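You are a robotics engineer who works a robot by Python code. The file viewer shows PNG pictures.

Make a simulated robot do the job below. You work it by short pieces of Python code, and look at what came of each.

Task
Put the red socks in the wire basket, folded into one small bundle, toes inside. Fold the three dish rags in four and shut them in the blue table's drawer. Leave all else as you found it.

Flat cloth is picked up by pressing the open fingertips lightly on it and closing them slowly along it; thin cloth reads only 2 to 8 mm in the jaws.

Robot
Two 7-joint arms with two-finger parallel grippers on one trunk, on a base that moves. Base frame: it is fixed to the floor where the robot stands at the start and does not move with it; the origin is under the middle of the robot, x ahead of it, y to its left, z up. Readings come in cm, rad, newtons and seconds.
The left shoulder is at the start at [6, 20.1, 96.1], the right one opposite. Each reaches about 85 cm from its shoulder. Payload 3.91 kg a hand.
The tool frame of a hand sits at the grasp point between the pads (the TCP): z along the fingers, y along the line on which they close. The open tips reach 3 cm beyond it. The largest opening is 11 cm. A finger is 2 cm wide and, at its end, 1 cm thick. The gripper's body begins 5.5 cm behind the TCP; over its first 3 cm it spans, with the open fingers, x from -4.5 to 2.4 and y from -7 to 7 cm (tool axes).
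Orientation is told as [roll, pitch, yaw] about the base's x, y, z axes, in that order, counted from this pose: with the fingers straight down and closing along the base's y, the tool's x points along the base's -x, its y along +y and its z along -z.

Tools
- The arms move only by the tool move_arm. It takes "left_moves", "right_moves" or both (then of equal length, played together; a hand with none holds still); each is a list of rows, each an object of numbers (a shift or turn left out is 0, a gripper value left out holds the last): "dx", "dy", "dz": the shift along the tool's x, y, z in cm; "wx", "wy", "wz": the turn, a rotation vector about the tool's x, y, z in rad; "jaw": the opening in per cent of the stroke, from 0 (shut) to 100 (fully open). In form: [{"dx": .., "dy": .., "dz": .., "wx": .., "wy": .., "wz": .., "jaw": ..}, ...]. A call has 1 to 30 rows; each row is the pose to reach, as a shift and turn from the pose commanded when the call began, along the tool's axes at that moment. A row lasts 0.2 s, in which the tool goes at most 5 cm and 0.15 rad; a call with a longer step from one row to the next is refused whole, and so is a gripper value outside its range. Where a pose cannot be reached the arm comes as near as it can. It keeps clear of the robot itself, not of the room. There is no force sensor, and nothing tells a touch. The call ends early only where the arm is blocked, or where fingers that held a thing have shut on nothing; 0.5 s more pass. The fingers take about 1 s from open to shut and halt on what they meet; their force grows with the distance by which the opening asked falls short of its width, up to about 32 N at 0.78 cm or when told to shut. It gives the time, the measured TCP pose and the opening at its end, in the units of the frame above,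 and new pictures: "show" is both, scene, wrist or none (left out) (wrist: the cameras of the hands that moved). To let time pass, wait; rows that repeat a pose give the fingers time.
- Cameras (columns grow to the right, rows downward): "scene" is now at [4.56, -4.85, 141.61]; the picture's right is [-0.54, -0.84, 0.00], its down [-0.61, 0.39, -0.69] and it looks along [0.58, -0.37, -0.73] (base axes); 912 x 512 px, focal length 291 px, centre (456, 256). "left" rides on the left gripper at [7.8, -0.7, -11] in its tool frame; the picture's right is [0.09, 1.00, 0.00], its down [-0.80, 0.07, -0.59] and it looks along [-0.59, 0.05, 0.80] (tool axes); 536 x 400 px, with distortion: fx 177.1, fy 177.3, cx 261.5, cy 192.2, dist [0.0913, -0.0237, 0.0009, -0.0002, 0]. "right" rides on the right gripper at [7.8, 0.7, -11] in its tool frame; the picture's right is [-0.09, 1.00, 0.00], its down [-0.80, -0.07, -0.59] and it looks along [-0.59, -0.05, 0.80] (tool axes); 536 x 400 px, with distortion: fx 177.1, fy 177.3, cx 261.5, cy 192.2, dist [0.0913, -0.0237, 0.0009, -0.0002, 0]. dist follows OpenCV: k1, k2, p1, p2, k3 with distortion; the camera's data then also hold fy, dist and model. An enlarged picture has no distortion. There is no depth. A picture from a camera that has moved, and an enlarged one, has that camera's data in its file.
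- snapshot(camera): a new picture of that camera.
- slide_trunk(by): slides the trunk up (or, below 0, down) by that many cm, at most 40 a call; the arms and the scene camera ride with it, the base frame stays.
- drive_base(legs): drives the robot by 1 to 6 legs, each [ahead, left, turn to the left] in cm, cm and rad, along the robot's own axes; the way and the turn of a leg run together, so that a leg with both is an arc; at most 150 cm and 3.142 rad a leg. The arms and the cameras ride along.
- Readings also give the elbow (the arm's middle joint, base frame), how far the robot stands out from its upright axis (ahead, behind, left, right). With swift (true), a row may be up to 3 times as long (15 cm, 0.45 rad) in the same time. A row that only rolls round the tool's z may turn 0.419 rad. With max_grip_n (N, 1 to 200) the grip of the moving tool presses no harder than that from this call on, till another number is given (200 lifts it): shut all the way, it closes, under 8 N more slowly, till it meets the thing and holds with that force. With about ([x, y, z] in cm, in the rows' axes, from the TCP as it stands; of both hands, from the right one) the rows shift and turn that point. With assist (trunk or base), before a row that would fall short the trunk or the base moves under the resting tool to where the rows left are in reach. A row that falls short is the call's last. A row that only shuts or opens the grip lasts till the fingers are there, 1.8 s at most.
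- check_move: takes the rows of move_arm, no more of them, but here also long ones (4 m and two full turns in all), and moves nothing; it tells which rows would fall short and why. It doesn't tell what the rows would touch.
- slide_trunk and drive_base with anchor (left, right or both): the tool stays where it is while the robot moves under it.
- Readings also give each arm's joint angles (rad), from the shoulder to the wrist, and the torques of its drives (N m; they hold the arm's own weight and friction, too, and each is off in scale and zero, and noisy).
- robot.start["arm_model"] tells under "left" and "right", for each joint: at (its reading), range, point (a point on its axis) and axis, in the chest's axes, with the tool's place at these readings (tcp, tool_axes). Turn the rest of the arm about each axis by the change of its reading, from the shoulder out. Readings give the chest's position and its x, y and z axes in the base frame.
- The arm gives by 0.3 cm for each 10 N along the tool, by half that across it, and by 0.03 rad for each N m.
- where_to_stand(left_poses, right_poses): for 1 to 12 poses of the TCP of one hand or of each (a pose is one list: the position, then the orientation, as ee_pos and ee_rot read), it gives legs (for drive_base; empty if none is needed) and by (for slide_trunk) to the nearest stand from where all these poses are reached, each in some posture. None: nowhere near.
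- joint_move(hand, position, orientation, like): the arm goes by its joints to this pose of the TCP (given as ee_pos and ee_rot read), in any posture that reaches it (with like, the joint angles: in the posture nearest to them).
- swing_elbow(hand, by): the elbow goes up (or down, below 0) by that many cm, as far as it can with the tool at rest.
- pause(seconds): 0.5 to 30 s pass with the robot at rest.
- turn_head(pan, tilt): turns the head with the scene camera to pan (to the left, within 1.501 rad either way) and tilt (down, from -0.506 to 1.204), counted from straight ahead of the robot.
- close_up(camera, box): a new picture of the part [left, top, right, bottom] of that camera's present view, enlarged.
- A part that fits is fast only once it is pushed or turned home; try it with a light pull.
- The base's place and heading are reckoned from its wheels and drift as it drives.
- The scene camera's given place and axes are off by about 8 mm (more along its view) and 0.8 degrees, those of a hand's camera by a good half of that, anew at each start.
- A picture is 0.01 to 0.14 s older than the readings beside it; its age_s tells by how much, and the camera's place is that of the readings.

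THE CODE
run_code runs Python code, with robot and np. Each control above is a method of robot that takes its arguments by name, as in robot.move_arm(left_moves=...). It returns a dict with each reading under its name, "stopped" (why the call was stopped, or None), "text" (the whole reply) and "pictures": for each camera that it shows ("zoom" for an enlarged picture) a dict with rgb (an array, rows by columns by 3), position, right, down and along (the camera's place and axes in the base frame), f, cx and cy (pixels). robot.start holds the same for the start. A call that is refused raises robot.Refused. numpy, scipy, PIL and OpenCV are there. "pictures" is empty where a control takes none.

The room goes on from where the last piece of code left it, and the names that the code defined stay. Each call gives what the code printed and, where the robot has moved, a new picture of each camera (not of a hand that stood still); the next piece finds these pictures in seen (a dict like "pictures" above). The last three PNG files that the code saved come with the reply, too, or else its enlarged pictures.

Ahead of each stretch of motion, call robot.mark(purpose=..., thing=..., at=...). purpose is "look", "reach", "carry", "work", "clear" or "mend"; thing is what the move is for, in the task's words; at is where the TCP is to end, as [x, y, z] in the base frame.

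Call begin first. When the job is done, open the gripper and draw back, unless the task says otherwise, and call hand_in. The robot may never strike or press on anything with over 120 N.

Request:
begin()

```text
The code runs in /workdir/runs/start0.
time: 0.0
left_ee_pos: [44.57, -0.44, 87.35]
left_ee_rot: [0.0, 0.0, 0.0]
left_finger_gap: 10.99
left_joint angles: [-0.552, 0.716, -0.007, 1.609, -0.344, 1.03, 0.756]
left_joint torques: [-4.38, -12.56, 1.73, -5.06, 0.09, -0.17, 0.02]
left_elbow: [24.9, 18.0, 124.0]
right_ee_pos: [34.59, -36.29, 89.45]
right_ee_rot: [0.002, 0.003, -0.002]
right_finger_gap: 10.99
right_joint angles: [0.37, 0.087, 0.024, 1.986, -0.4, 0.986, -0.134]
right_joint torques: [-2.45, -9.17, 2.13, -4.83, -0.13, 0.1, -0.01]
right_elbow: [8.8, -32.71, 127.3]
trunk travel left (down, up): [-40.5, 18.5]
robot x, y, heading: [-0.23, 0.1, -0.004]
stands out: [50.0, 29.0, 30.0, 43.0]
chest position: [0.15, -0.08, 96.05]
chest axes: [[1.0, 0.0, -0.0016], [0.0, 1.0, 0.0009], [0.0016, -0.0009, 1.0]]
head pan, tilt: [-0.572, 0.812]
at 0 s; pictures: scene, right, left
```

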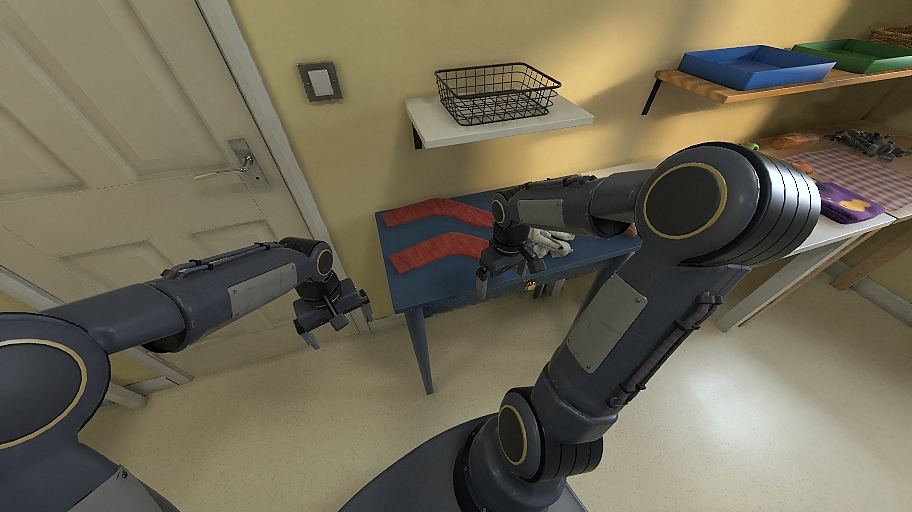

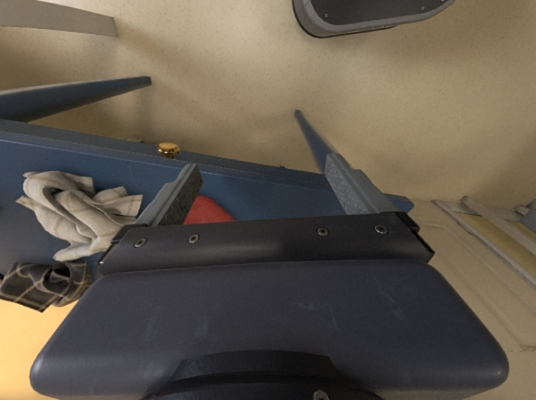

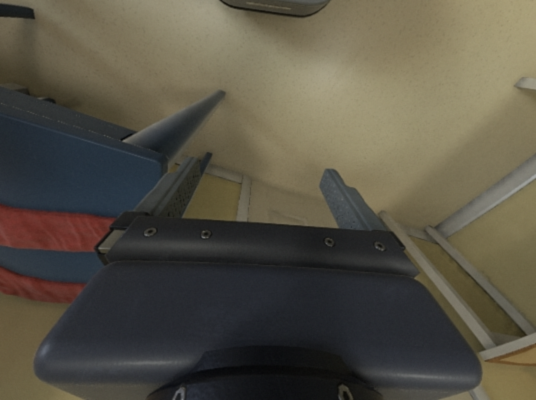

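```python
import json, os
from PIL import Image
for k,v in robot.start.items():
    if k not in ('pictures','text'): print(k, v)
for c,p in robot.start['pictures'].items():
    print(c,{k:v for k,v in p.items() if k!='rgb'})
r=robot.close_up(camera='scene',box=[360,150,660,330])
print(r.keys())
Image.fromarray(r['pictures']['zoom']['rgb']).save('a.png')
r=robot.close_up(camera='right',box=[0,100,260,330])
Image.fromarray(r['pictures']['zoom']['rgb']).save('b.png')
print([m for m in dir(robot) if not m.startswith('_')])
```

```text
stopped None
time 0.0
left_ee_pos [44.57, -0.44, 87.35]
left_ee_rot [0.0, 0.0, 0.0]
left_finger_gap 10.99
left_joint angles [-0.552, 0.716, -0.007, 1.609, -0.344, 1.03, 0.756]
left_joint torques [-4.38, -12.56, 1.73, -5.06, 0.09, -0.17, 0.02]
left_elbow [24.9, 18.0, 124.0]
right_ee_pos [34.59, -36.29, 89.45]
right_ee_rot [0.002, 0.003, -0.002]
right_finger_gap 10.99
right_joint angles [0.37, 0.087, 0.024, 1.986, -0.4, 0.986, -0.134]
right_joint torques [-2.45, -9.17, 2.13, -4.83, -0.13, 0.1, -0.01]
right_elbow [8.8, -32.71, 127.3]
trunk travel left (down, up) [-40.5, 18.5]
robot x, y, heading [-0.23, 0.1, -0.004]
stands out [50.0, 29.0, 30.0, 43.0]
chest position [0.15, -0.08, 96.05]
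chest axes [[1.0, 0.0, -0.0016], [0.0, 1.0, 0.0009], [0.0016, -0.0009, 1.0]]
head pan, tilt [-0.572, 0.812]
arm_model {'left': {'at': [-0.55083, 0.71646, -0.00698, 1.60867, -0.34453, 1.02905, 0.75538], 'range': [[-2.25147, 2.25147], [-1.46608, 2.05949], [-2.56563, 2.56563], [0.03491, 2.6529], [-2.86234, 2.86234], [-2.00713, 2.00713], [-3.00197, 3.00197]], 'point': [[5.87, 14.69, -15.1], [5.85, 20.23, 0.01], [11.51, 19.58, 8.4], [24.72, 18.08, 27.97], [30.96, 12.21, 22.85], [44.23, -0.26, 11.97], [44.25, -0.27, 4.97]], 'axis': [[-0.0015, 0.3437, 0.9391], [0.5238, 0.8002, -0.2921], [-0.5583, 0.0635, -0.8272], [0.5193, 0.8044, -0.2887], [-0.6254, 0.5879, 0.513], [0.6855, 0.7281, 0.0012], [-0.003, 0.0012, 1.0]], 'slides': [False, False, False, False, False, False, False], 'tcp': [44.29, -0.29, -8.53], 'tool_axes': [[-1.0, -0.0002, -0.003], [-0.0002, 1.0, -0.0012], [0.003, -0.0012, -1.0]]}, 'right': {'at': [0.36931, 0.08762, 0.02356, 1.98549, -0.40038, 0.98611, -0.13456], 'range': [[-2.25147, 2.25147], [-1.46608, 2.05949], [-2.56563, 2.56563], [0.03491, 2.6529], [-2.86234, 2.86234], [-2.00713, 2.00713], [-3.00197, 3.00197]], 'point': [[5.87, -14.55, -15.07], [5.85, -20.06, 0.05], [6.66, -23.81, 9.43], [8.56, -32.58, 31.33], [16.8, -33.71, 25.81], [34.32, -36.12, 14.09], [34.32, -36.13, 7.09]], 'axis': [[0.0015, 0.3421, -0.9397], [0.3605, 0.8763, 0.3196], [0.0801, -0.3704, 0.9254], [0.3384, 0.8833, 0.3243], [0.8258, -0.1136, -0.5524], [0.1358, 0.9907, -0.0007], [-0.0006, -0.0006, -1.0]], 'slides': [False, False, False, False, False, False, False], 'tcp': [34.31, -36.13, -6.41], 'tool_axes': [[-1.0, 0.0017, 0.0006], [0.0017, 1.0, -0.0006], [-0.0006, -0.0006, -1.0]]}}
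scene {'position': array([  4.56,  -4.85, 141.61]), 'right': array([-5.423e-01, -8.402e-01,  1.000e-04]), 'down': array([-0.611 ,  0.3943, -0.6864]), 'along': array([ 0.5767, -0.3723, -0.7272]), 'f': 291.4, 'cx': 456.0, 'cy': 256.0, 'age_s': 0.08}
right {'position': array([ 26.75, -35.69, 100.49]), 'right': array([0.0899, 0.996 , 0.0024]), 'down': array([ 0.8034, -0.0739,  0.5908]), 'along': array([ 0.5886, -0.0511, -0.8068]), 'f': 177.1, 'cx': 261.5, 'cy': 192.2, 'fy': 177.3, 'dist': array([ 0.0913, -0.0237,  0.0009, -0.0002,  0.    ]), 'model': 'radial', 'age_s': 0.099}
left {'position': array([36.64, -1.09, 98.39]), 'right': array([-0.0882,  0.9961,  0.0023]), 'down': array([0.8015, 0.0695, 0.594 ]), 'along': array([ 0.5915,  0.0542, -0.8045]), 'f': 177.1, 'cx': 261.5, 'cy': 192.2, 'fy': 177.3, 'dist': array([ 0.0913, -0.0237,  0.0009, -0.0002,  0.    ]), 'model': 'radial', 'age_s': 0.109}
dict_keys(['stopped', 'text', '2.84 times; it has an f, cx and cy of its own', 'pictures'])
['Refused', 'start']
at 0 s; pictures: a.png, b.png
```

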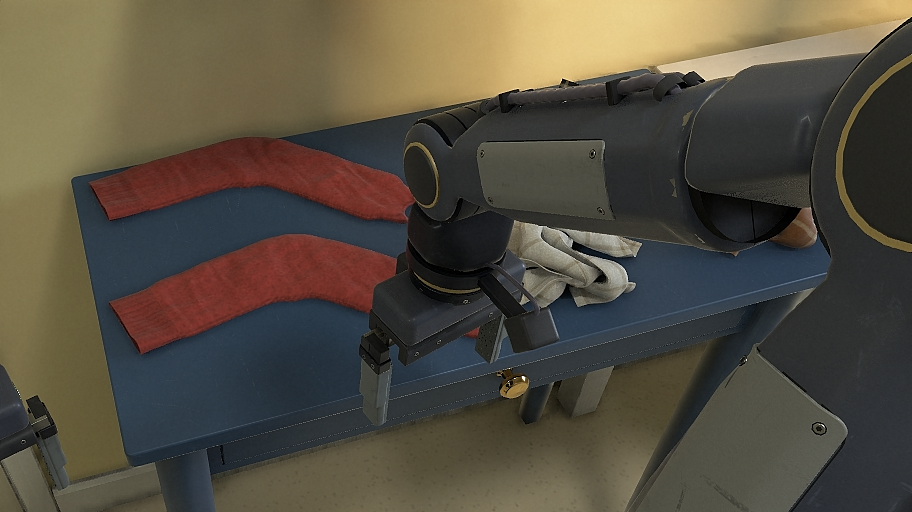

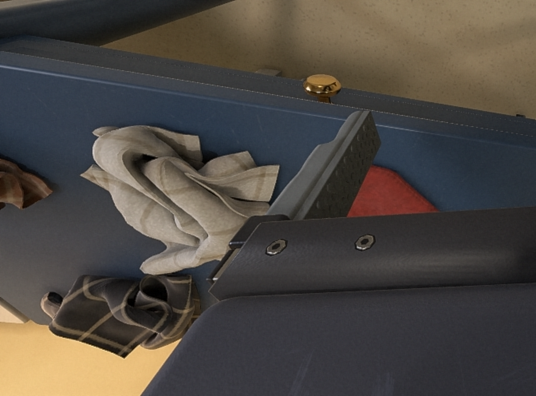

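```python
import cv2
from scipy.spatial.transform import Rotation as Rot
np.set_printoptions(precision=2,suppress=True,linewidth=160)
def ray(p,u,v):
    if 'dist' in p and p['dist'] is not None and np.any(np.array(p['dist'])!=0):
        K=np.array([[p['f'],0,p['cx']],[0,p.get('fy',p['f']),p['cy']],[0,0,1.]])
        x,y=cv2.undistortPointsIter(np.array([[[u,v]]],float),K,np.array(p['dist'],float),None,None,(3,100,1e-9))[0,0]
    else:
        x=(u-p['cx'])/p['f']; y=(v-p['cy'])/p.get('fy',p['f'])
    d=np.array(p['along'])+x*np.array(p['right'])+y*np.array(p['down'])
    return np.array(p['position'],float),d/np.linalg.norm(d)
def onz(p,u,v,z):
    o,d=ray(p,u,v); return o+d*(z-o[2])/d[2]
def proj(p,P):
    P=np.atleast_2d(np.array(P,float))-p['position']
    x=P@p['right'];y=P@p['down'];z=P@p['along']
    x=x/z;y=y/z
    if 'dist' in p and p['dist'] is not None:
        k1,k2,p1,p2,k3=p['dist'];r2=x*x+y*y
        r2c=np.minimum(r2,3.5)
        s=1+k1*r2c+k2*r2c**2+k3*r2c**3
        x,y=x*s+2*p1*x*y+p2*(r2+2*x*x),y*s+p1*(r2+2*y*y)+2*p2*x*y
    uv=np.stack([x*p['f']+p['cx'],y*p.get('fy',p['f'])+p['cy']],-1)
    uv[z<=0]=-1e4
    return uv
def tri(*obs):
    A=np.zeros((3,3));b=np.zeros(3);rs=[]
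    for p,u,v in obs:
        o,d=ray(p,u,v);M=np.eye(3)-np.outer(d,d);A+=M;b+=M@o;rs.append((o,M))
    X=np.linalg.solve(A,b)
    return X,[round(float(np.linalg.norm(M@(X-o))),2) for o,M in rs]
def zoom(cam,box,name=None):
    p=robot.close_up(camera=cam,box=[int(b) for b in box])['pictures']['zoom']
    if name: Image.fromarray(p['rgb']).save(name)
    return p
S0=robot.start['pictures']
zs=zoom('scene',[360,150,660,330])
zr=zoom('right',[0,100,260,330])
print({k:v for k,v in zs.items() if k!='rgb'})
print('knob',tri((zs,515,386),(zr,322,82)))
print('corner',tri((zs,129,457),(S0['left'],166,160),(S0['right'],413,205)))
print('rag corner',tri((zs,636,286),(zr,199,136)))
print('rag corner',tri((zs,579,306),(zr,279,165)))
for z in (70,72,74):
    print(z,[onz(zs,*q,z) for q in [(129,457),(72,179),(828,271),(650,68)]])
print(onz(S0['scene'],430,393,0))
zoom('scene',[380,40,620,175],'a.png')
zoom('scene',[600,0,912,300],'b.png')
```

```text
{'position': array([  4.56,  -4.85, 141.61]), 'right': array([-0.54, -0.84,  0.  ]), 'down': array([-0.61,  0.39, -0.69]), 'along': array([ 0.58, -0.37, -0.73]), 'f': 828.9, 'cx': 302.4, 'cy': 301.5, 'age_s': 0.08}
knob (array([ 35.13, -49.22,  76.87]), [0.13, 0.13])
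corner (array([ 48.21, -13.17,  77.13]), [0.96, 0.76, 0.42])
rag corner (array([  83.72, -157.59,  -10.17]), [0.51, 0.51])
rag corner (array([ 17.17, -24.57, 116.36]), [2.07, 2.07])
70 [array([ 52.71, -15.1 ,  70.  ]), array([ 98.13, -27.4 ,  70.  ]), array([ 30.61, -98.67,  70.  ]), array([  74.51, -116.96,   70.  ])]
72 [array([ 51.36, -14.82,  72.  ]), array([ 95.52, -26.77,  72.  ]), array([ 29.88, -96.05,  72.  ]), array([  72.55, -113.83,   72.  ])]
74 [array([ 50.02, -14.53,  74.  ]), array([ 92.91, -26.14,  74.  ]), array([ 29.15, -93.43,  74.  ]), array([  70.6, -110.7,   74. ])]
[ 50.13 -19.95   0.  ]
at 0 s; pictures: a.png, b.png
```

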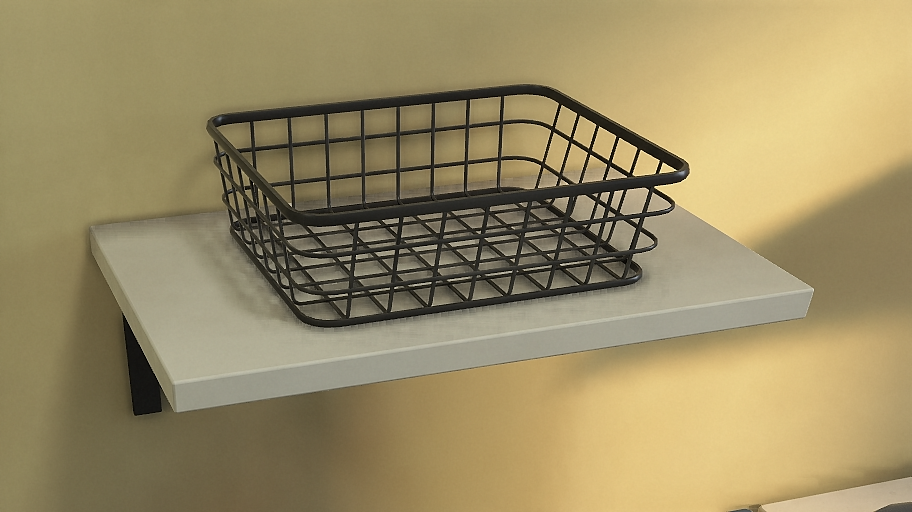

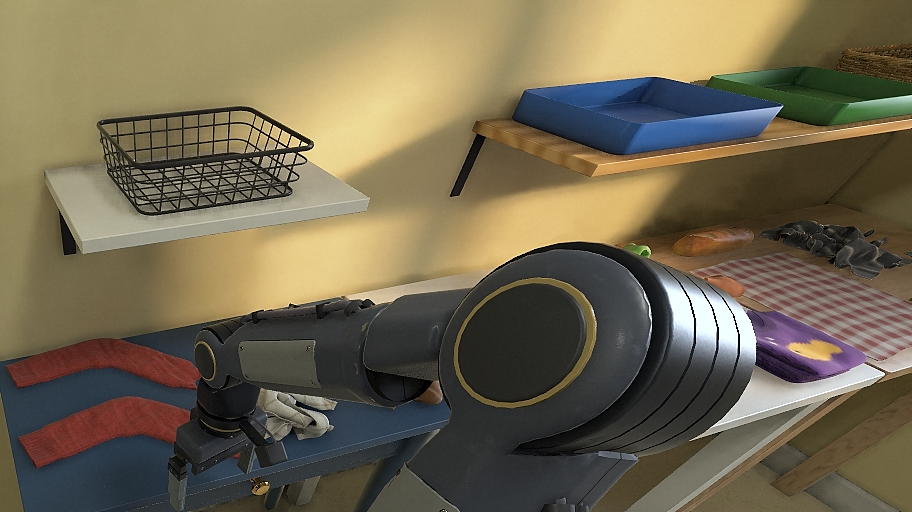

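```python
def ortho(p,z,xr,yr,s=8,grid=10):
    # image up=+x, left=+y
    xs=np.arange(xr[1],xr[0],-1/s); ys=np.arange(yr[1],yr[0],-1/s)
    X,Y=np.meshgrid(xs,ys,indexing='ij')
    uv=proj(p,np.stack([X.ravel(),Y.ravel(),np.full(X.size,z)],-1)).reshape(X.shape+(2,)).astype(np.float32)
    im=cv2.remap(np.ascontiguousarray(p['rgb']),uv[...,0],uv[...,1],cv2.INTER_CUBIC)
    if grid:
        ov=im.copy()
        for x in np.arange(np.ceil(xr[0]/grid)*grid,xr[1],grid):
            r=int((xr[1]-x)*s); cv2.line(ov,(0,r),(im.shape[1],r),(255,255,0),1)
        for y in np.arange(np.ceil(yr[0]/grid)*grid,yr[1],grid):
            c=int((yr[1]-y)*s); cv2.line(ov,(c,0),(c,im.shape[0]),(255,255,0),1)
        im=cv2.addWeighted(ov,.35,im,.65,0)
        for x in np.arange(np.ceil(xr[0]/grid)*grid,xr[1],grid):
            cv2.putText(im,'%g'%x,(2,int((xr[1]-x)*s)-2),0,.4,(255,255,0),1)
        for y in np.arange(np.ceil(yr[0]/grid)*grid,yr[1],grid):
            cv2.putText(im,'%g'%y,(int((yr[1]-y)*s)+2,12),0,.4,(255,255,0),1)
    return im
def save(im,n): Image.fromarray(im).save(n)
save(np.vstack([ortho(zs,80,(20,90),(-110,0),7),ortho(S0['right'],80,(20,90),(-110,0),7)]),'a.png')
save(ortho(S0['left'],80,(20,90),(-110,0),7),'b.png')
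zoom('left',[0,60,220,310],'c.png');
```

```text
at 0 s; pictures: a.png, b.png, c.png
```

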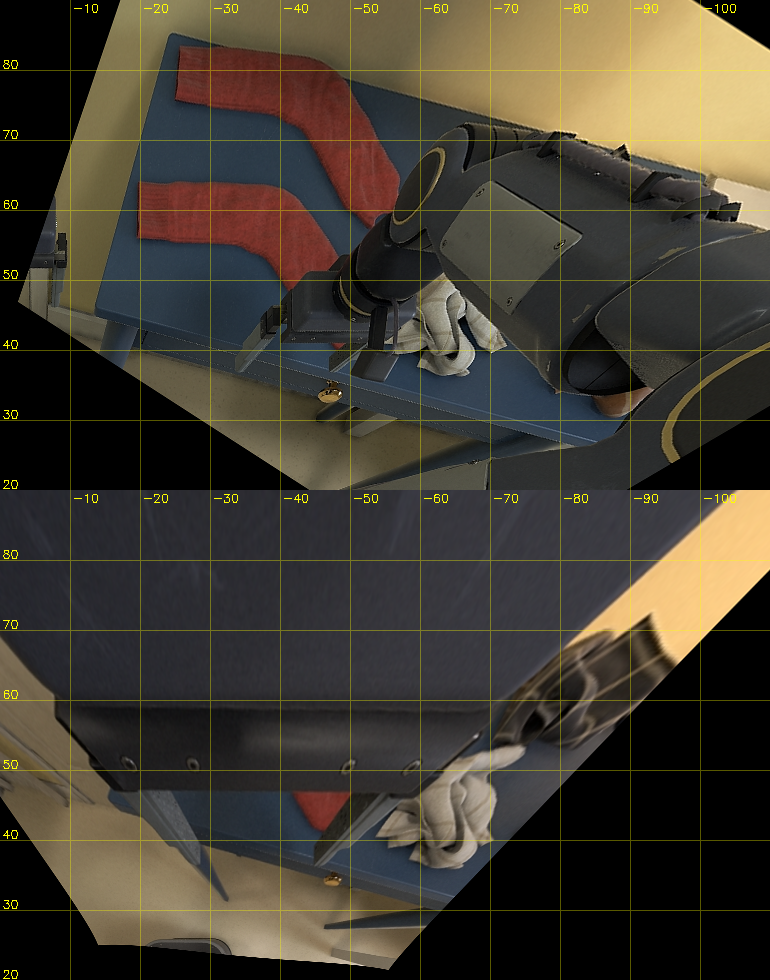

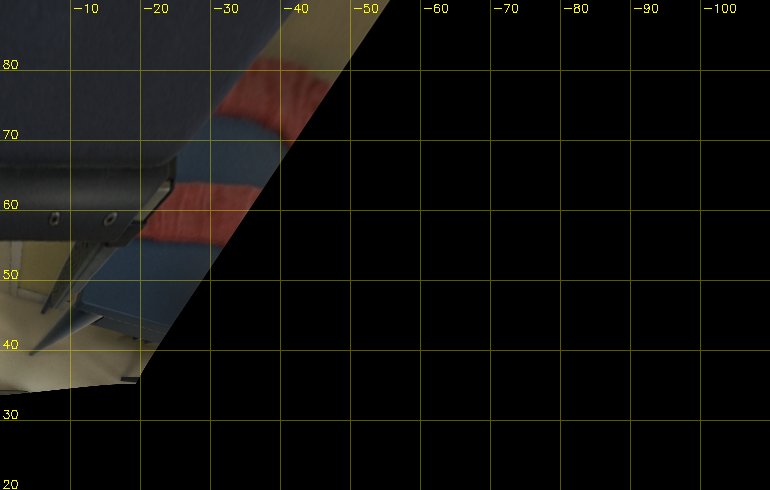

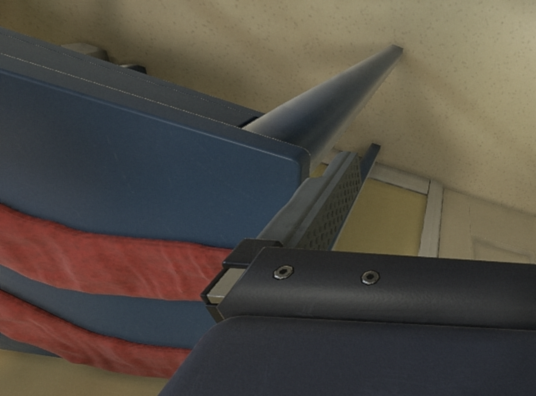

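```python
print('table',[onz(zs,*q,80) for q in [(129,457),(72,179),(828,271),(650,68)]])
zsh=zoom('scene',[380,40,620,175])
for z in (108,110,112,114,116,118):
    print(z,[onz(zsh,*q,z) for q in [(90,226),(175,383),(813,289)]])
zf=zoom('scene',[300,270,480,410],'a.png')
print({k:v for k,v in zf.items() if k!='rgb'})
print(onz(S0['scene'],372,331,0),onz(S0['scene'],404,324,0),onz(S0['scene'],143,398,0))
print(robot.check_move(left_moves=[{'dz':-10}])['text'])
```

```text
table [array([ 45.98, -13.67,  80.  ]), array([ 85.07, -24.25,  80.  ]), array([ 26.97, -85.57,  80.  ]), array([  64.74, -101.31,   80.  ])]
108 [array([ 98.45, -45.37, 108.  ]), array([ 68.92, -37.35, 108.  ]), array([ 56.32, -85.93, 108.  ])]
110 [array([ 92.86, -42.96, 110.  ]), array([ 65.09, -35.41, 110.  ]), array([ 53.24, -81.1 , 110.  ])]
112 [array([ 87.28, -40.55, 112.  ]), array([ 61.26, -33.48, 112.  ]), array([ 50.16, -76.28, 112.  ])]
114 [array([ 81.69, -38.14, 114.  ]), array([ 57.43, -31.55, 114.  ]), array([ 47.08, -71.45, 114.  ])]
116 [array([ 76.1 , -35.73, 116.  ]), array([ 53.6 , -29.61, 116.  ]), array([ 44.  , -66.63, 116.  ])]
118 [array([ 70.52, -33.31, 118.  ]), array([ 49.77, -27.68, 118.  ]), array([ 40.92, -61.8 , 118.  ])]
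{'position': array([  4.56,  -4.85, 141.61]), 'right': array([-0.54, -0.84,  0.  ]), 'down': array([-0.61,  0.39, -0.69]), 'along': array([ 0.58, -0.37, -0.73]), 'f': 1065.8, 'cx': 697.4, 'cy': -51.2, 'age_s': 0.08}
[94.76 -9.33  0.  ] [ 89.28 -25.65   0.  ] [119.45  91.49   0.  ]
every row is in reach
at 0 s; pictures: scene, a.png
```

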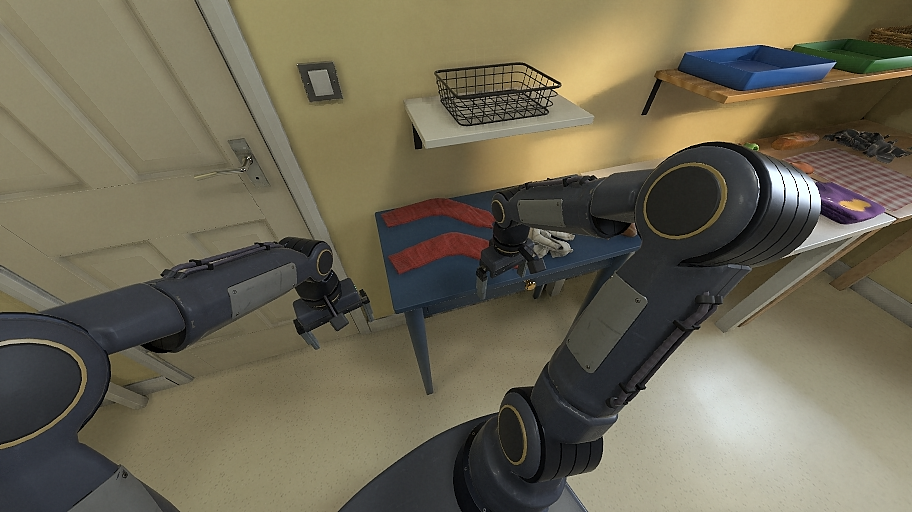

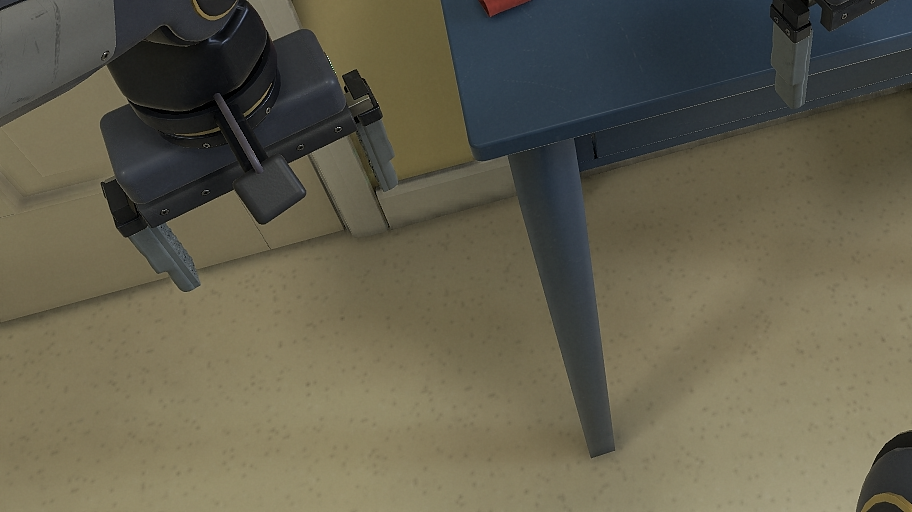

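```python
R0=np.diag([-1.,1,-1])
def Rz(a): return Rot.from_euler('z',a).as_matrix()
def Ry(a): return Rot.from_euler('y',a).as_matrix()
def Rx(a): return Rot.from_euler('x',a).as_matrix()
def e2R(e): return Rot.from_euler('xyz',e).as_matrix()@R0
def R2e(R): return Rot.from_matrix(R@R0).as_euler('xyz')
ST=dict(robot.start); CMD={}; JAW={'left':100,'right':100}
def upd(r,reset=()):
    for k,v in r.items():
        if k not in('pictures',): ST[k]=v
    for h in reset: CMD[h]=(np.array(ST[h+'_ee_pos'],float),e2R(ST[h+'_ee_rot']))
    return r
upd({},('left','right'))
TF={'o':np.array([36.4,-49.6,0.]),'h':-0.259}
def T2B(p): return TF['o']+Rz(TF['h'])@np.array(p,float)
def B2T(p): return (np.array(p,float)-TF['o'])@Rz(TF['h'])
def ori(yaw=0,tilt=0,roll=0): return Rz(np.radians(yaw))@Ry(-np.radians(tilt))@Rx(np.radians(roll))@R0   # table frame
def camT(p):
    q=dict(p); q['position']=B2T(p['position'])
    for k in('right','down','along'): q[k]=np.array(p[k])@Rz(TF['h'])
    return q
def cur(h): return B2T(CMD[h][0]),Rz(-TF['h'])@CMD[h][1]
def meas(h): return B2T(ST[h+'_ee_pos']),Rz(-TF['h'])@e2R(ST[h+'_ee_rot'])
def expand(paths,v=4.0,w=0.135):
    # paths: hand -> list of (p,R,jaw[,n]) in table frame; None keeps
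    hs=list(paths); c={h:cur(h)+(JAW[h],) for h in hs}; out={h:[] for h in hs}
    for i in range(len(paths[hs[0]])):
        n=1; tg={}
        for h in hs:
            wp=paths[h][i] or (None,None,None)
            p=c[h][0] if wp[0] is None else np.array(wp[0],float); R=c[h][1] if wp[1] is None else wp[1]; j=c[h][2] if wp[2] is None else wp[2]
            rv=Rot.from_matrix(c[h][1].T@R).as_rotvec(); tg[h]=(p,R,j,rv)
            n=max(n,int(np.ceil(np.linalg.norm(p-c[h][0])/v-1e-6)),int(np.ceil(np.linalg.norm(rv)/w-1e-6)),wp[3] if len(wp)>3 else 1)
        for h in hs:
            p,R,j,rv=tg[h]
            for k in range(1,n+1):
                s=k/n; out[h].append((c[h][0]+(p-c[h][0])*s,c[h][1]@Rot.from_rotvec(rv*s).as_matrix(),c[h][2]+(j-c[h][2])*s))
            c[h]=(p,R,j)
    return out
def torows(h,seq):
    p0,R0_=cur(h); rows=[]
    for p,R,j in seq:
        d=R0_.T@(p-p0); rv=Rot.from_matrix(R0_.T@R).as_rotvec()
        rows.append(dict(dx=float(d[0]),dy=float(d[1]),dz=float(d[2]),wx=float(rv[0]),wy=float(rv[1]),wz=float(rv[2]),jaw=float(np.clip(j,0,100))))
    return rows
def status(hs=('left','right')):
    for h in hs:
        p,R=meas(h); pc,Rc=cur(h)
        print(h,'T',p,'err',p-pc,'rot err %.3f'%Rot.from_matrix(Rc.T@R).magnitude(),'gap',ST[h+'_finger_gap'],'elb',B2T(ST[h+'_elbow']),'q',ST[h+'_joint angles'],'tq',ST[h+'_joint torques'])
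def play(seqs,show=None,quiet=False,**kw):
    hs=list(seqs); N=len(seqs[hs[0]]); r=None
    for i in range(0,N,30):
        a={h+'_moves':torows(h,seqs[h][i:i+30]) for h in hs}
        if show and i+30>=N: a['show']=show
        r=upd(robot.move_arm(**a,**kw))
        for h in hs:
            p,R,j=seqs[h][i:i+30][-1]; CMD[h]=(T2B(p),Rz(TF['h'])@R); JAW[h]=j
        if r['stopped']:
            print('STOPPED',r['stopped']); print(r['text']); upd({},hs); break
    if not quiet: print('t',ST['time']); status(hs)
    return r
def go(v=4.0,w=0.135,show=None,quiet=False,kw={},**paths): return play(expand(paths,v,w),show,quiet,**kw)
def chk(**paths):
    s=expand(paths,v=12,w=.4)
    print(robot.check_move(**{h+'_moves':torows(h,s[h][:30]) for h in s})['text'])
def mark(purpose,thing,p): robot.mark(purpose=purpose,thing=thing,at=[round(float(x),1) for x in T2B(p)])
def robT():
    x,y,h=ST['robot x, y, heading']; return B2T([x,y,0])[:2],h-TF['h']
def drive_to(a,l,dh=0,**kw):
    x,y,h=ST['robot x, y, heading']; tgt=T2B([a,l,0]); d=(Rz(-h)@(tgt-[x,y,0]))[:2]; th=TF['h']+dh-h
    if abs(th)>1e-3:
        V=np.array([[np.sin(th),-(1-np.cos(th))],[1-np.cos(th),np.sin(th)]])/th; d=np.linalg.solve(V,d)
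    r=upd(robot.drive_base(legs=[[float(d[0]),float(d[1]),float(th)]],**kw),('left','right')); print(r['stopped'],robT()); return r
Rb=Rz(-TF['h'])
pl=B2T([34,30,99]); pr=B2T([30,-33,99])
chk(left=[(pl,Rb@ori(0,20),40)],right=[(pr,Rb@ori(0,20),40)])
mark('reach','red socks',B2T([34,30,99]))
go(left=[(pl,Rb@ori(0,20),40)],right=[(pr,Rb@ori(0,20),40)])
robot.mark(purpose='reach',thing='red socks',at=[49,-8,99])
drive_to(-32,14)
r=upd(robot.turn_head(pan=-0.1,tilt=0.85))
status(); print(ST['stands out'])
```

```text
every row is in reach
t 2.5
left T [-22.85  76.43  99.  ] err [-0.14  0.1   0.  ] rot err 0.002 gap 4.4 elb [-59.71  70.35 125.6 ] q [-0.271, -0.29, -0.276, 2.114, -0.49, 0.988, 0.136] tq [-0.17, -0.08, 2.63, -6.14, -0.12, -0.47, 0.03]
right T [-10.53  14.5   99.03] err [-0.1   0.09  0.03] rot err 0.005 gap 4.37 elb [-47.33  10.74 126.6 ] q [0.305, -0.403, 0.038, 2.162, -0.26, 0.958, -0.222] tq [-0.27, -2.04, 1.88, -6.56, -0.06, -0.22, -0.01]
None (array([-31.73,  13.2 ]), 0.009000000000000008)
left T [ 2.09 43.72 99.01] err [0.01 0.01 0.  ] rot err 0.000 gap 4.4 elb [-35.13  47.07 125.6 ] q [-0.271, -0.288, -0.274, 2.114, -0.49, 0.988, 0.14] tq [-0.17, -0.4, 2.31, -5.92, -0.02, -0.5, -0.02]
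right T [ -1.52 -19.29  99.03] err [0. 0. 0.] rot err 0.000 gap 4.37 elb [-38.06 -13.7  126.6 ] q [0.305, -0.403, 0.038, 2.162, -0.26, 0.958, -0.222] tq [-0.4, -2.46, 1.95, -6.28, -0.07, -0.3, -0.01]
[36.0, 29.0, 40.0, 38.0]
at 6 s; pictures: scene, right, left
```

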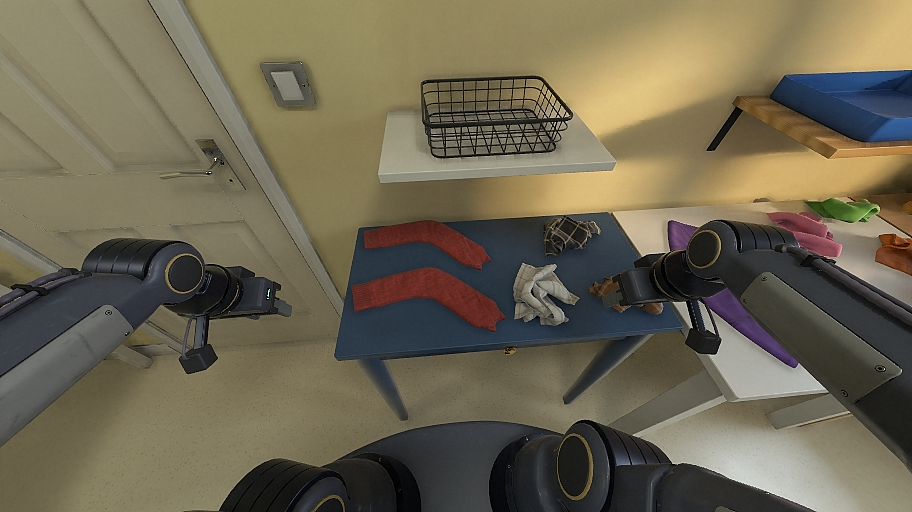

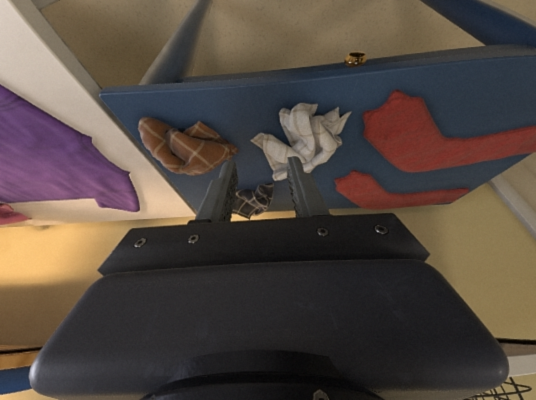

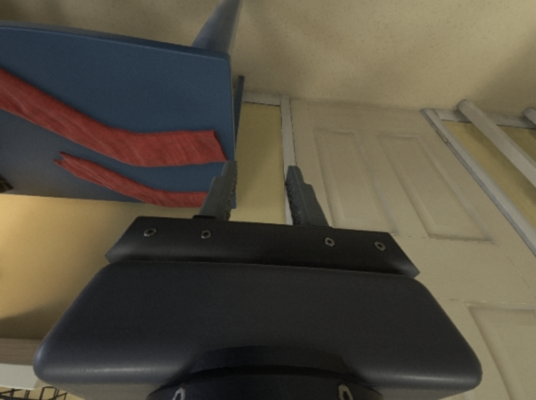

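```python
S1=dict(seen)
z1=zoom('scene',[325,200,695,375],'a.png')
z2=zoom('scene',[340,210,530,340],'b.png')
z3=zoom('scene',[500,205,690,335],'c.png')
print(S1['scene']['position'])
```

```text
[ 14.4  -30.69 141.3 ]
at 6 s; pictures: a.png, b.png, c.png
```

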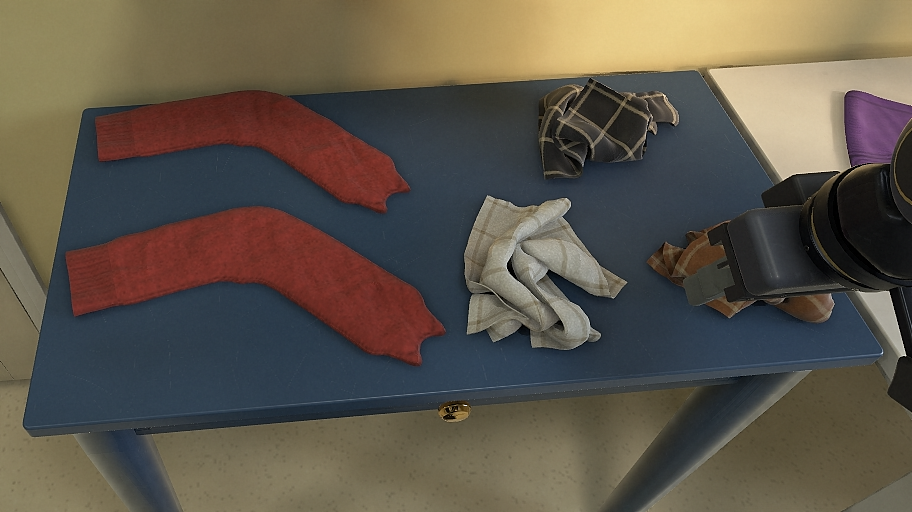

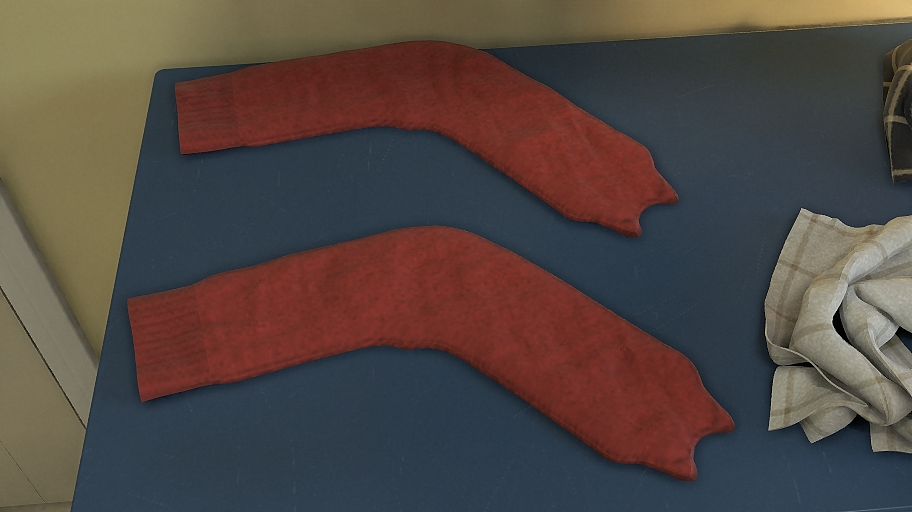

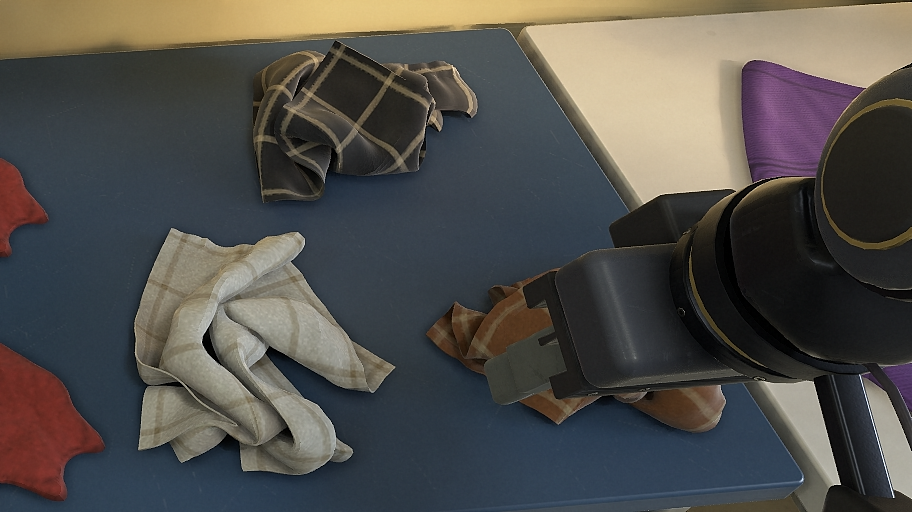

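```python
zr1=zoom('right',[320,40,536,215],'a.png')
zl1=zoom('left',[30,40,250,215],'b.png')
zr2=zoom('right',[90,70,360,230],'c.png')
```

```text
at 6 s; pictures: a.png, b.png, c.png
```

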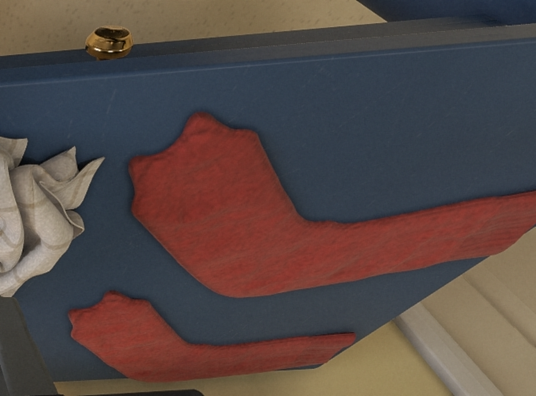

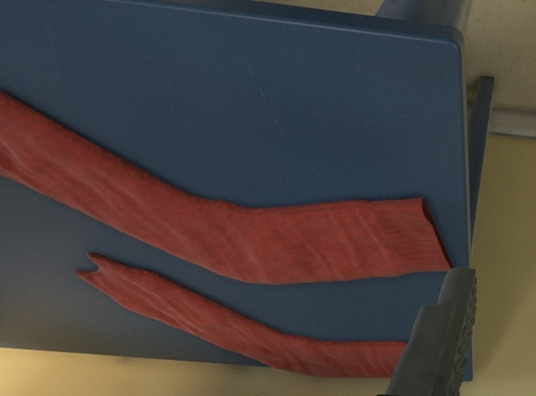

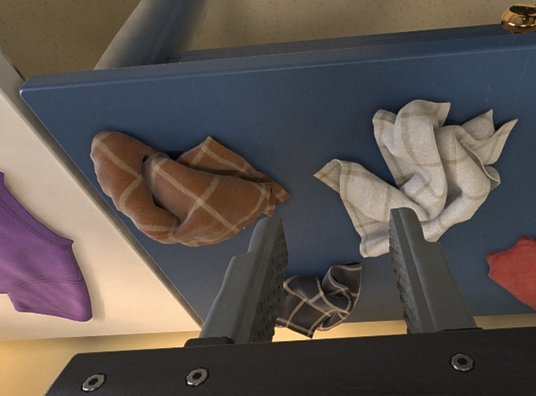

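```python
T=camT
print('near cuff front',tri((T(z2),141,402),(T(zl1),422,198)))
print('near cuff back',tri((T(z2),127,299),(T(zl1),451,270)))
print('far toe1',tri((T(z2),639,235),(T(zl1),89,253),(T(zr1),106,293)))
print('far toe2',tri((T(z2),678,199),(T(zl1),77,272),(T(zr1),70,313)))
print('near toe1',tri((T(z2),694,478),(T(zr1),198,113)))
print('near toe2',tri((T(z2),733,427),(T(zr1),131,163)))
print('white c',tri((T(z3),139,449),(T(zr2),517,120)))
print('white c2',tri((T(z3),182,462),(T(zr2),492,110)))
print('white c3',tri((T(z3),243,470),(T(zr2),450,103)))
print('FL',tri((T(z1),23,427),(T(zl1),460,42)))
print('FR',tri((T(z1),882,353),(T(zr2),19,90)))
print('knob',tri((T(z1),454,412),(T(zr1),108,40)))
for z in (79,80):print([onz(T(z1),*q,z) for q in [(23,427),(882,353),(83,108),(700,70)]])
print('shelf',tri((T(S1['scene']),387,111),(T(zsh),90,226)),tri((T(S1['scene']),378,175),(T(zsh),175,383)),tri((T(S1['scene']),616,162),(T(zsh),813,289)))
save(ortho(T(z1),80,(-5,47),(-43,43),11,5),'a.png')
```

```text
near cuff front (array([14.38, 34.66, 76.68]), [0.34, 0.34])
near cuff back (array([22.23, 36.57, 77.37]), [0.42, 0.42])
far toe1 (array([23.68,  1.32, 78.02]), [0.42, 0.27, 0.24])
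far toe2 (array([26.5 , -1.85, 78.27]), [0.49, 0.29, 0.28])
near toe1 (array([ 3.96,  0.73, 79.28]), [0.24, 0.24])
near toe2 (array([ 7.28, -2.29, 79.11]), [0.11, 0.11])
white c (array([ 6.86, -4.42, 79.04]), [0.2, 0.2])
white c2 (array([ 5.72, -6.78, 79.09]), [0.21, 0.21])
white c3 (array([  4.85, -10.29,  79.05]), [0.24, 0.24])
FL (array([ 3.47, 38.34, 74.8 ]), [0.05, 0.05])
FR (array([  4.8 , -50.46,  70.54]), [0.44, 0.44])
knob (array([ 2.35, -3.27, 71.39]), [0.24, 0.24])
[array([ 1.65, 36.72, 79.  ]), array([  1.44, -43.34,  79.  ]), array([42.94, 36.65, 79.  ]), array([ 42.84, -44.16,  79.  ])]
[array([ 1.21, 36.33, 80.  ]), array([  0.99, -42.44,  80.  ]), array([41.83, 36.27, 80.  ]), array([ 41.73, -43.25,  80.  ])]
shelf (array([ 44.82,  22.1 , 112.71]), [0.03, 0.03]) (array([ 19.17,  22.11, 112.37]), [0.02, 0.02]) (array([ 18.43, -20.58, 112.9 ]), [0.1, 0.1])
at 6 s; pictures: a.png
```

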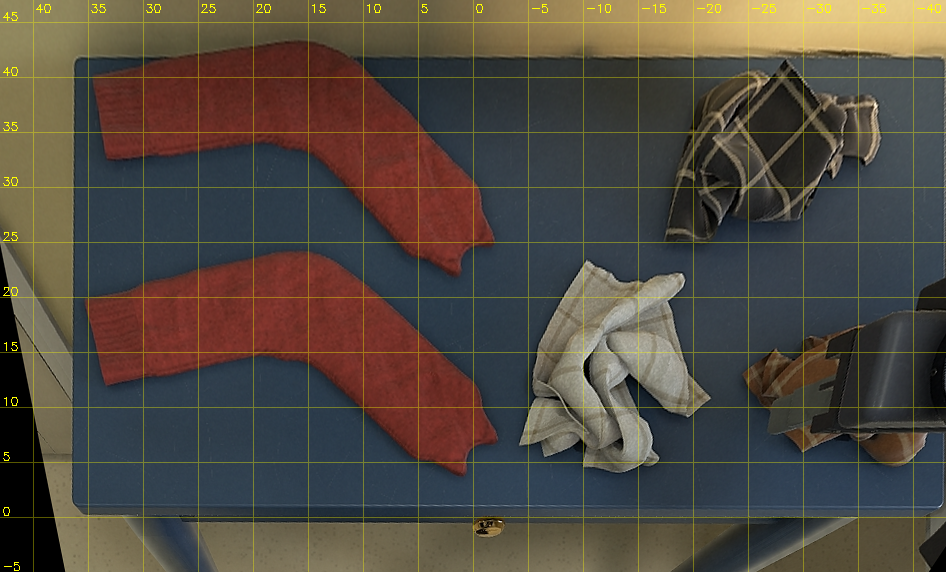

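```python
ZT=79.0
def tcp(a,l,z,R):
    # TCP for which the middle of the fingertips is over (a,l) and their lowest edge at height z
    zt=R[:,2]; p=np.array([a,l,0.])-3*zt; p[2]=z-3*zt[2]+0.9*abs(R[2,0]); return p
def tip(h):
    p,R=meas(h); q=p+3*R[:,2]; q[2]-=0.9*abs(R[2,0]); return q
SHELF=np.array([[18.5,-21.5,110.0],[47,22.5,113]])
def boxd(P,B): return np.linalg.norm(np.maximum(0,np.maximum(B[0]-P,P-B[1])),axis=-1)
def shoulder(h):
    c=np.array(ST['chest position']); A=np.array(ST['chest axes']); return B2T(c+np.array([5.85,20.15*(1 if h=='left' else -1),0])@A)
def clear(h,p,R,sh=None,boxes=None):
    s=shoulder(h) if sh is None else sh; w=p-20.5*R[:,2]; d=np.linalg.norm(w-s); u=(w-s)/d; L1,L2=33.8,31.2
    x=(L1**2-L2**2+d*d)/(2*d); r=np.sqrt(max(L1**2-x*x,0)); up=np.array([0,0,1.])-u*u[2]; up/=np.linalg.norm(up); e=s+u*x+up*r
    t=np.linspace(0,1,15)[:,None]; res=[]
    for B in boxes or [SHELF]:
        res.append(min(boxd(w+(e-w)*t,B).min()-5,boxd(w+(p-8*R[:,2]-w)*t,B).min()-5.5,boxd(p+R@[7.8,0,-11],B)-3))
    return round(d,1),round(float(min(res)),1)
save(ortho(T(z2),79.5,(0,47),(-8,40),14,5),'a.png')
RL=ori(5,25); RR=ori(-30,28)
pL=tcp(36.6,31.3,84.5,RL); pR=tcp(27,3.2,84.5,RR)
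print(clear('left',pL,RL),clear('right',pR,RR))
mR=tcp(14,-4,89,ori(-18,26)); mL=tcp(22,37,89,ori(3,23))
print(clear('right',mR,ori(-18,26)))
chk(left=[(mL,ori(3,23),40),(pL,RL,40)],right=[(mR,ori(-18,26),45),(pR,RR,45)])
mark('reach','red socks',pL)
go(left=[(mL,ori(3,23),40),(pL,RL,40)],right=[(mR,ori(-18,26),45),(pR,RR,45)])
```

```text
(np.float64(53.6), 3.3) (np.float64(46.8), -1.0)
(np.float64(33.7), 7.3)
every row is in reach
t 9.7
left T [35.28 31.18 87.68] err [-0.05 -0.01  0.08] rot err 0.005 gap 4.4 elb [ -1.5   35.71 119.5 ] q [-0.25, 0.836, -0.216, 1.222, -0.377, 0.723, 0.374] tq [-5.52, -15.58, 1.11, -6.44, 0.03, -0.56, -0.05]
right T [25.8   3.88 87.6 ] err [ 0.02 -0.03  0.03] rot err 0.002 gap 4.97 elb [ -1.37 -12.78 118.9 ] q [-0.082, 0.798, 0.464, 1.553, -1.267, 1.101, 1.627] tq [-5.42, -16.06, 3.84, -4.68, -0.64, 0.11, -0.01]
at 10 s; pictures: scene, right, left, a.png
```

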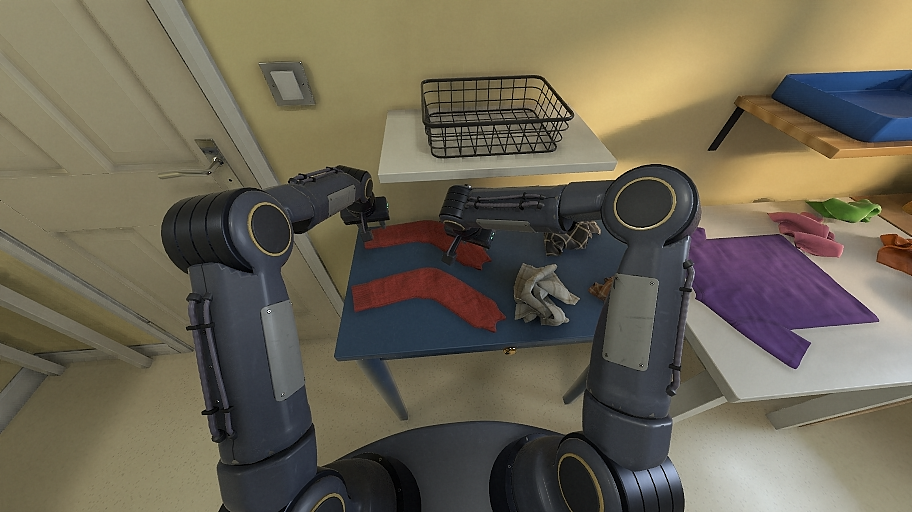

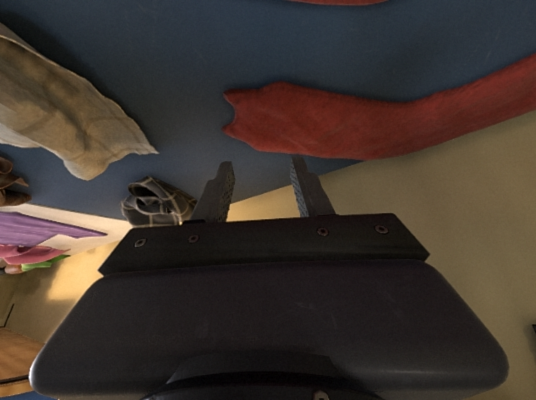

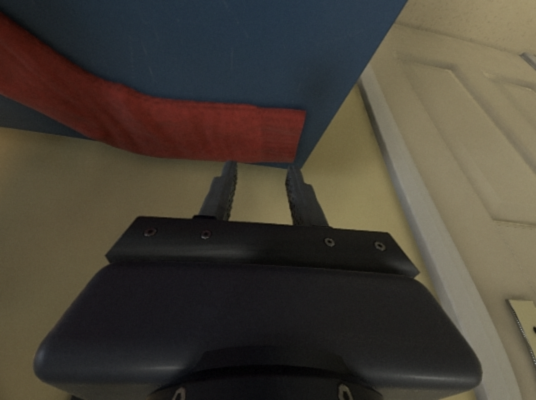

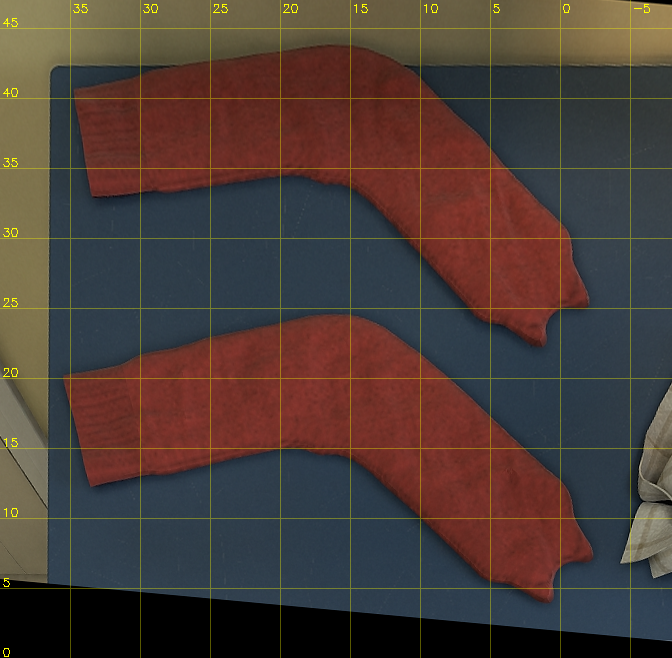

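```python
S2=dict(seen); ST2=dict(ST)
zr3=zoom('right',[120,50,340,215],'a.png')
zl3=zoom('left',[190,80,350,200],'b.png')
zs3=zoom('scene',[335,165,525,272],'c.png')
for h,z in(('right',zr3),('left',zl3)):
    p,R=meas(h);g=ST[h+'_finger_gap']/2
    pts=[p+R@[x,y,3] for x in(-1,1) for y in(-g,g)]
    print(h,proj(T(z),pts),proj(T(zs3),pts))
```

```text
right [[279.73 311.25]
 [412.51 301.29]
 [270.05 263.23]
 [413.01 251.67]] [[709.96 375.49]
 [627.47 348.59]
 [697.1  408.39]
 [614.47 380.79]]
left [[155.63 319.66]
 [314.15 331.18]
 [155.9  252.99]
 [326.48 266.39]] [[203.76 273.07]
 [127.91 281.98]
 [206.68 304.26]
 [130.35 313.42]]
at 10 s; pictures: a.png, b.png, c.png
```

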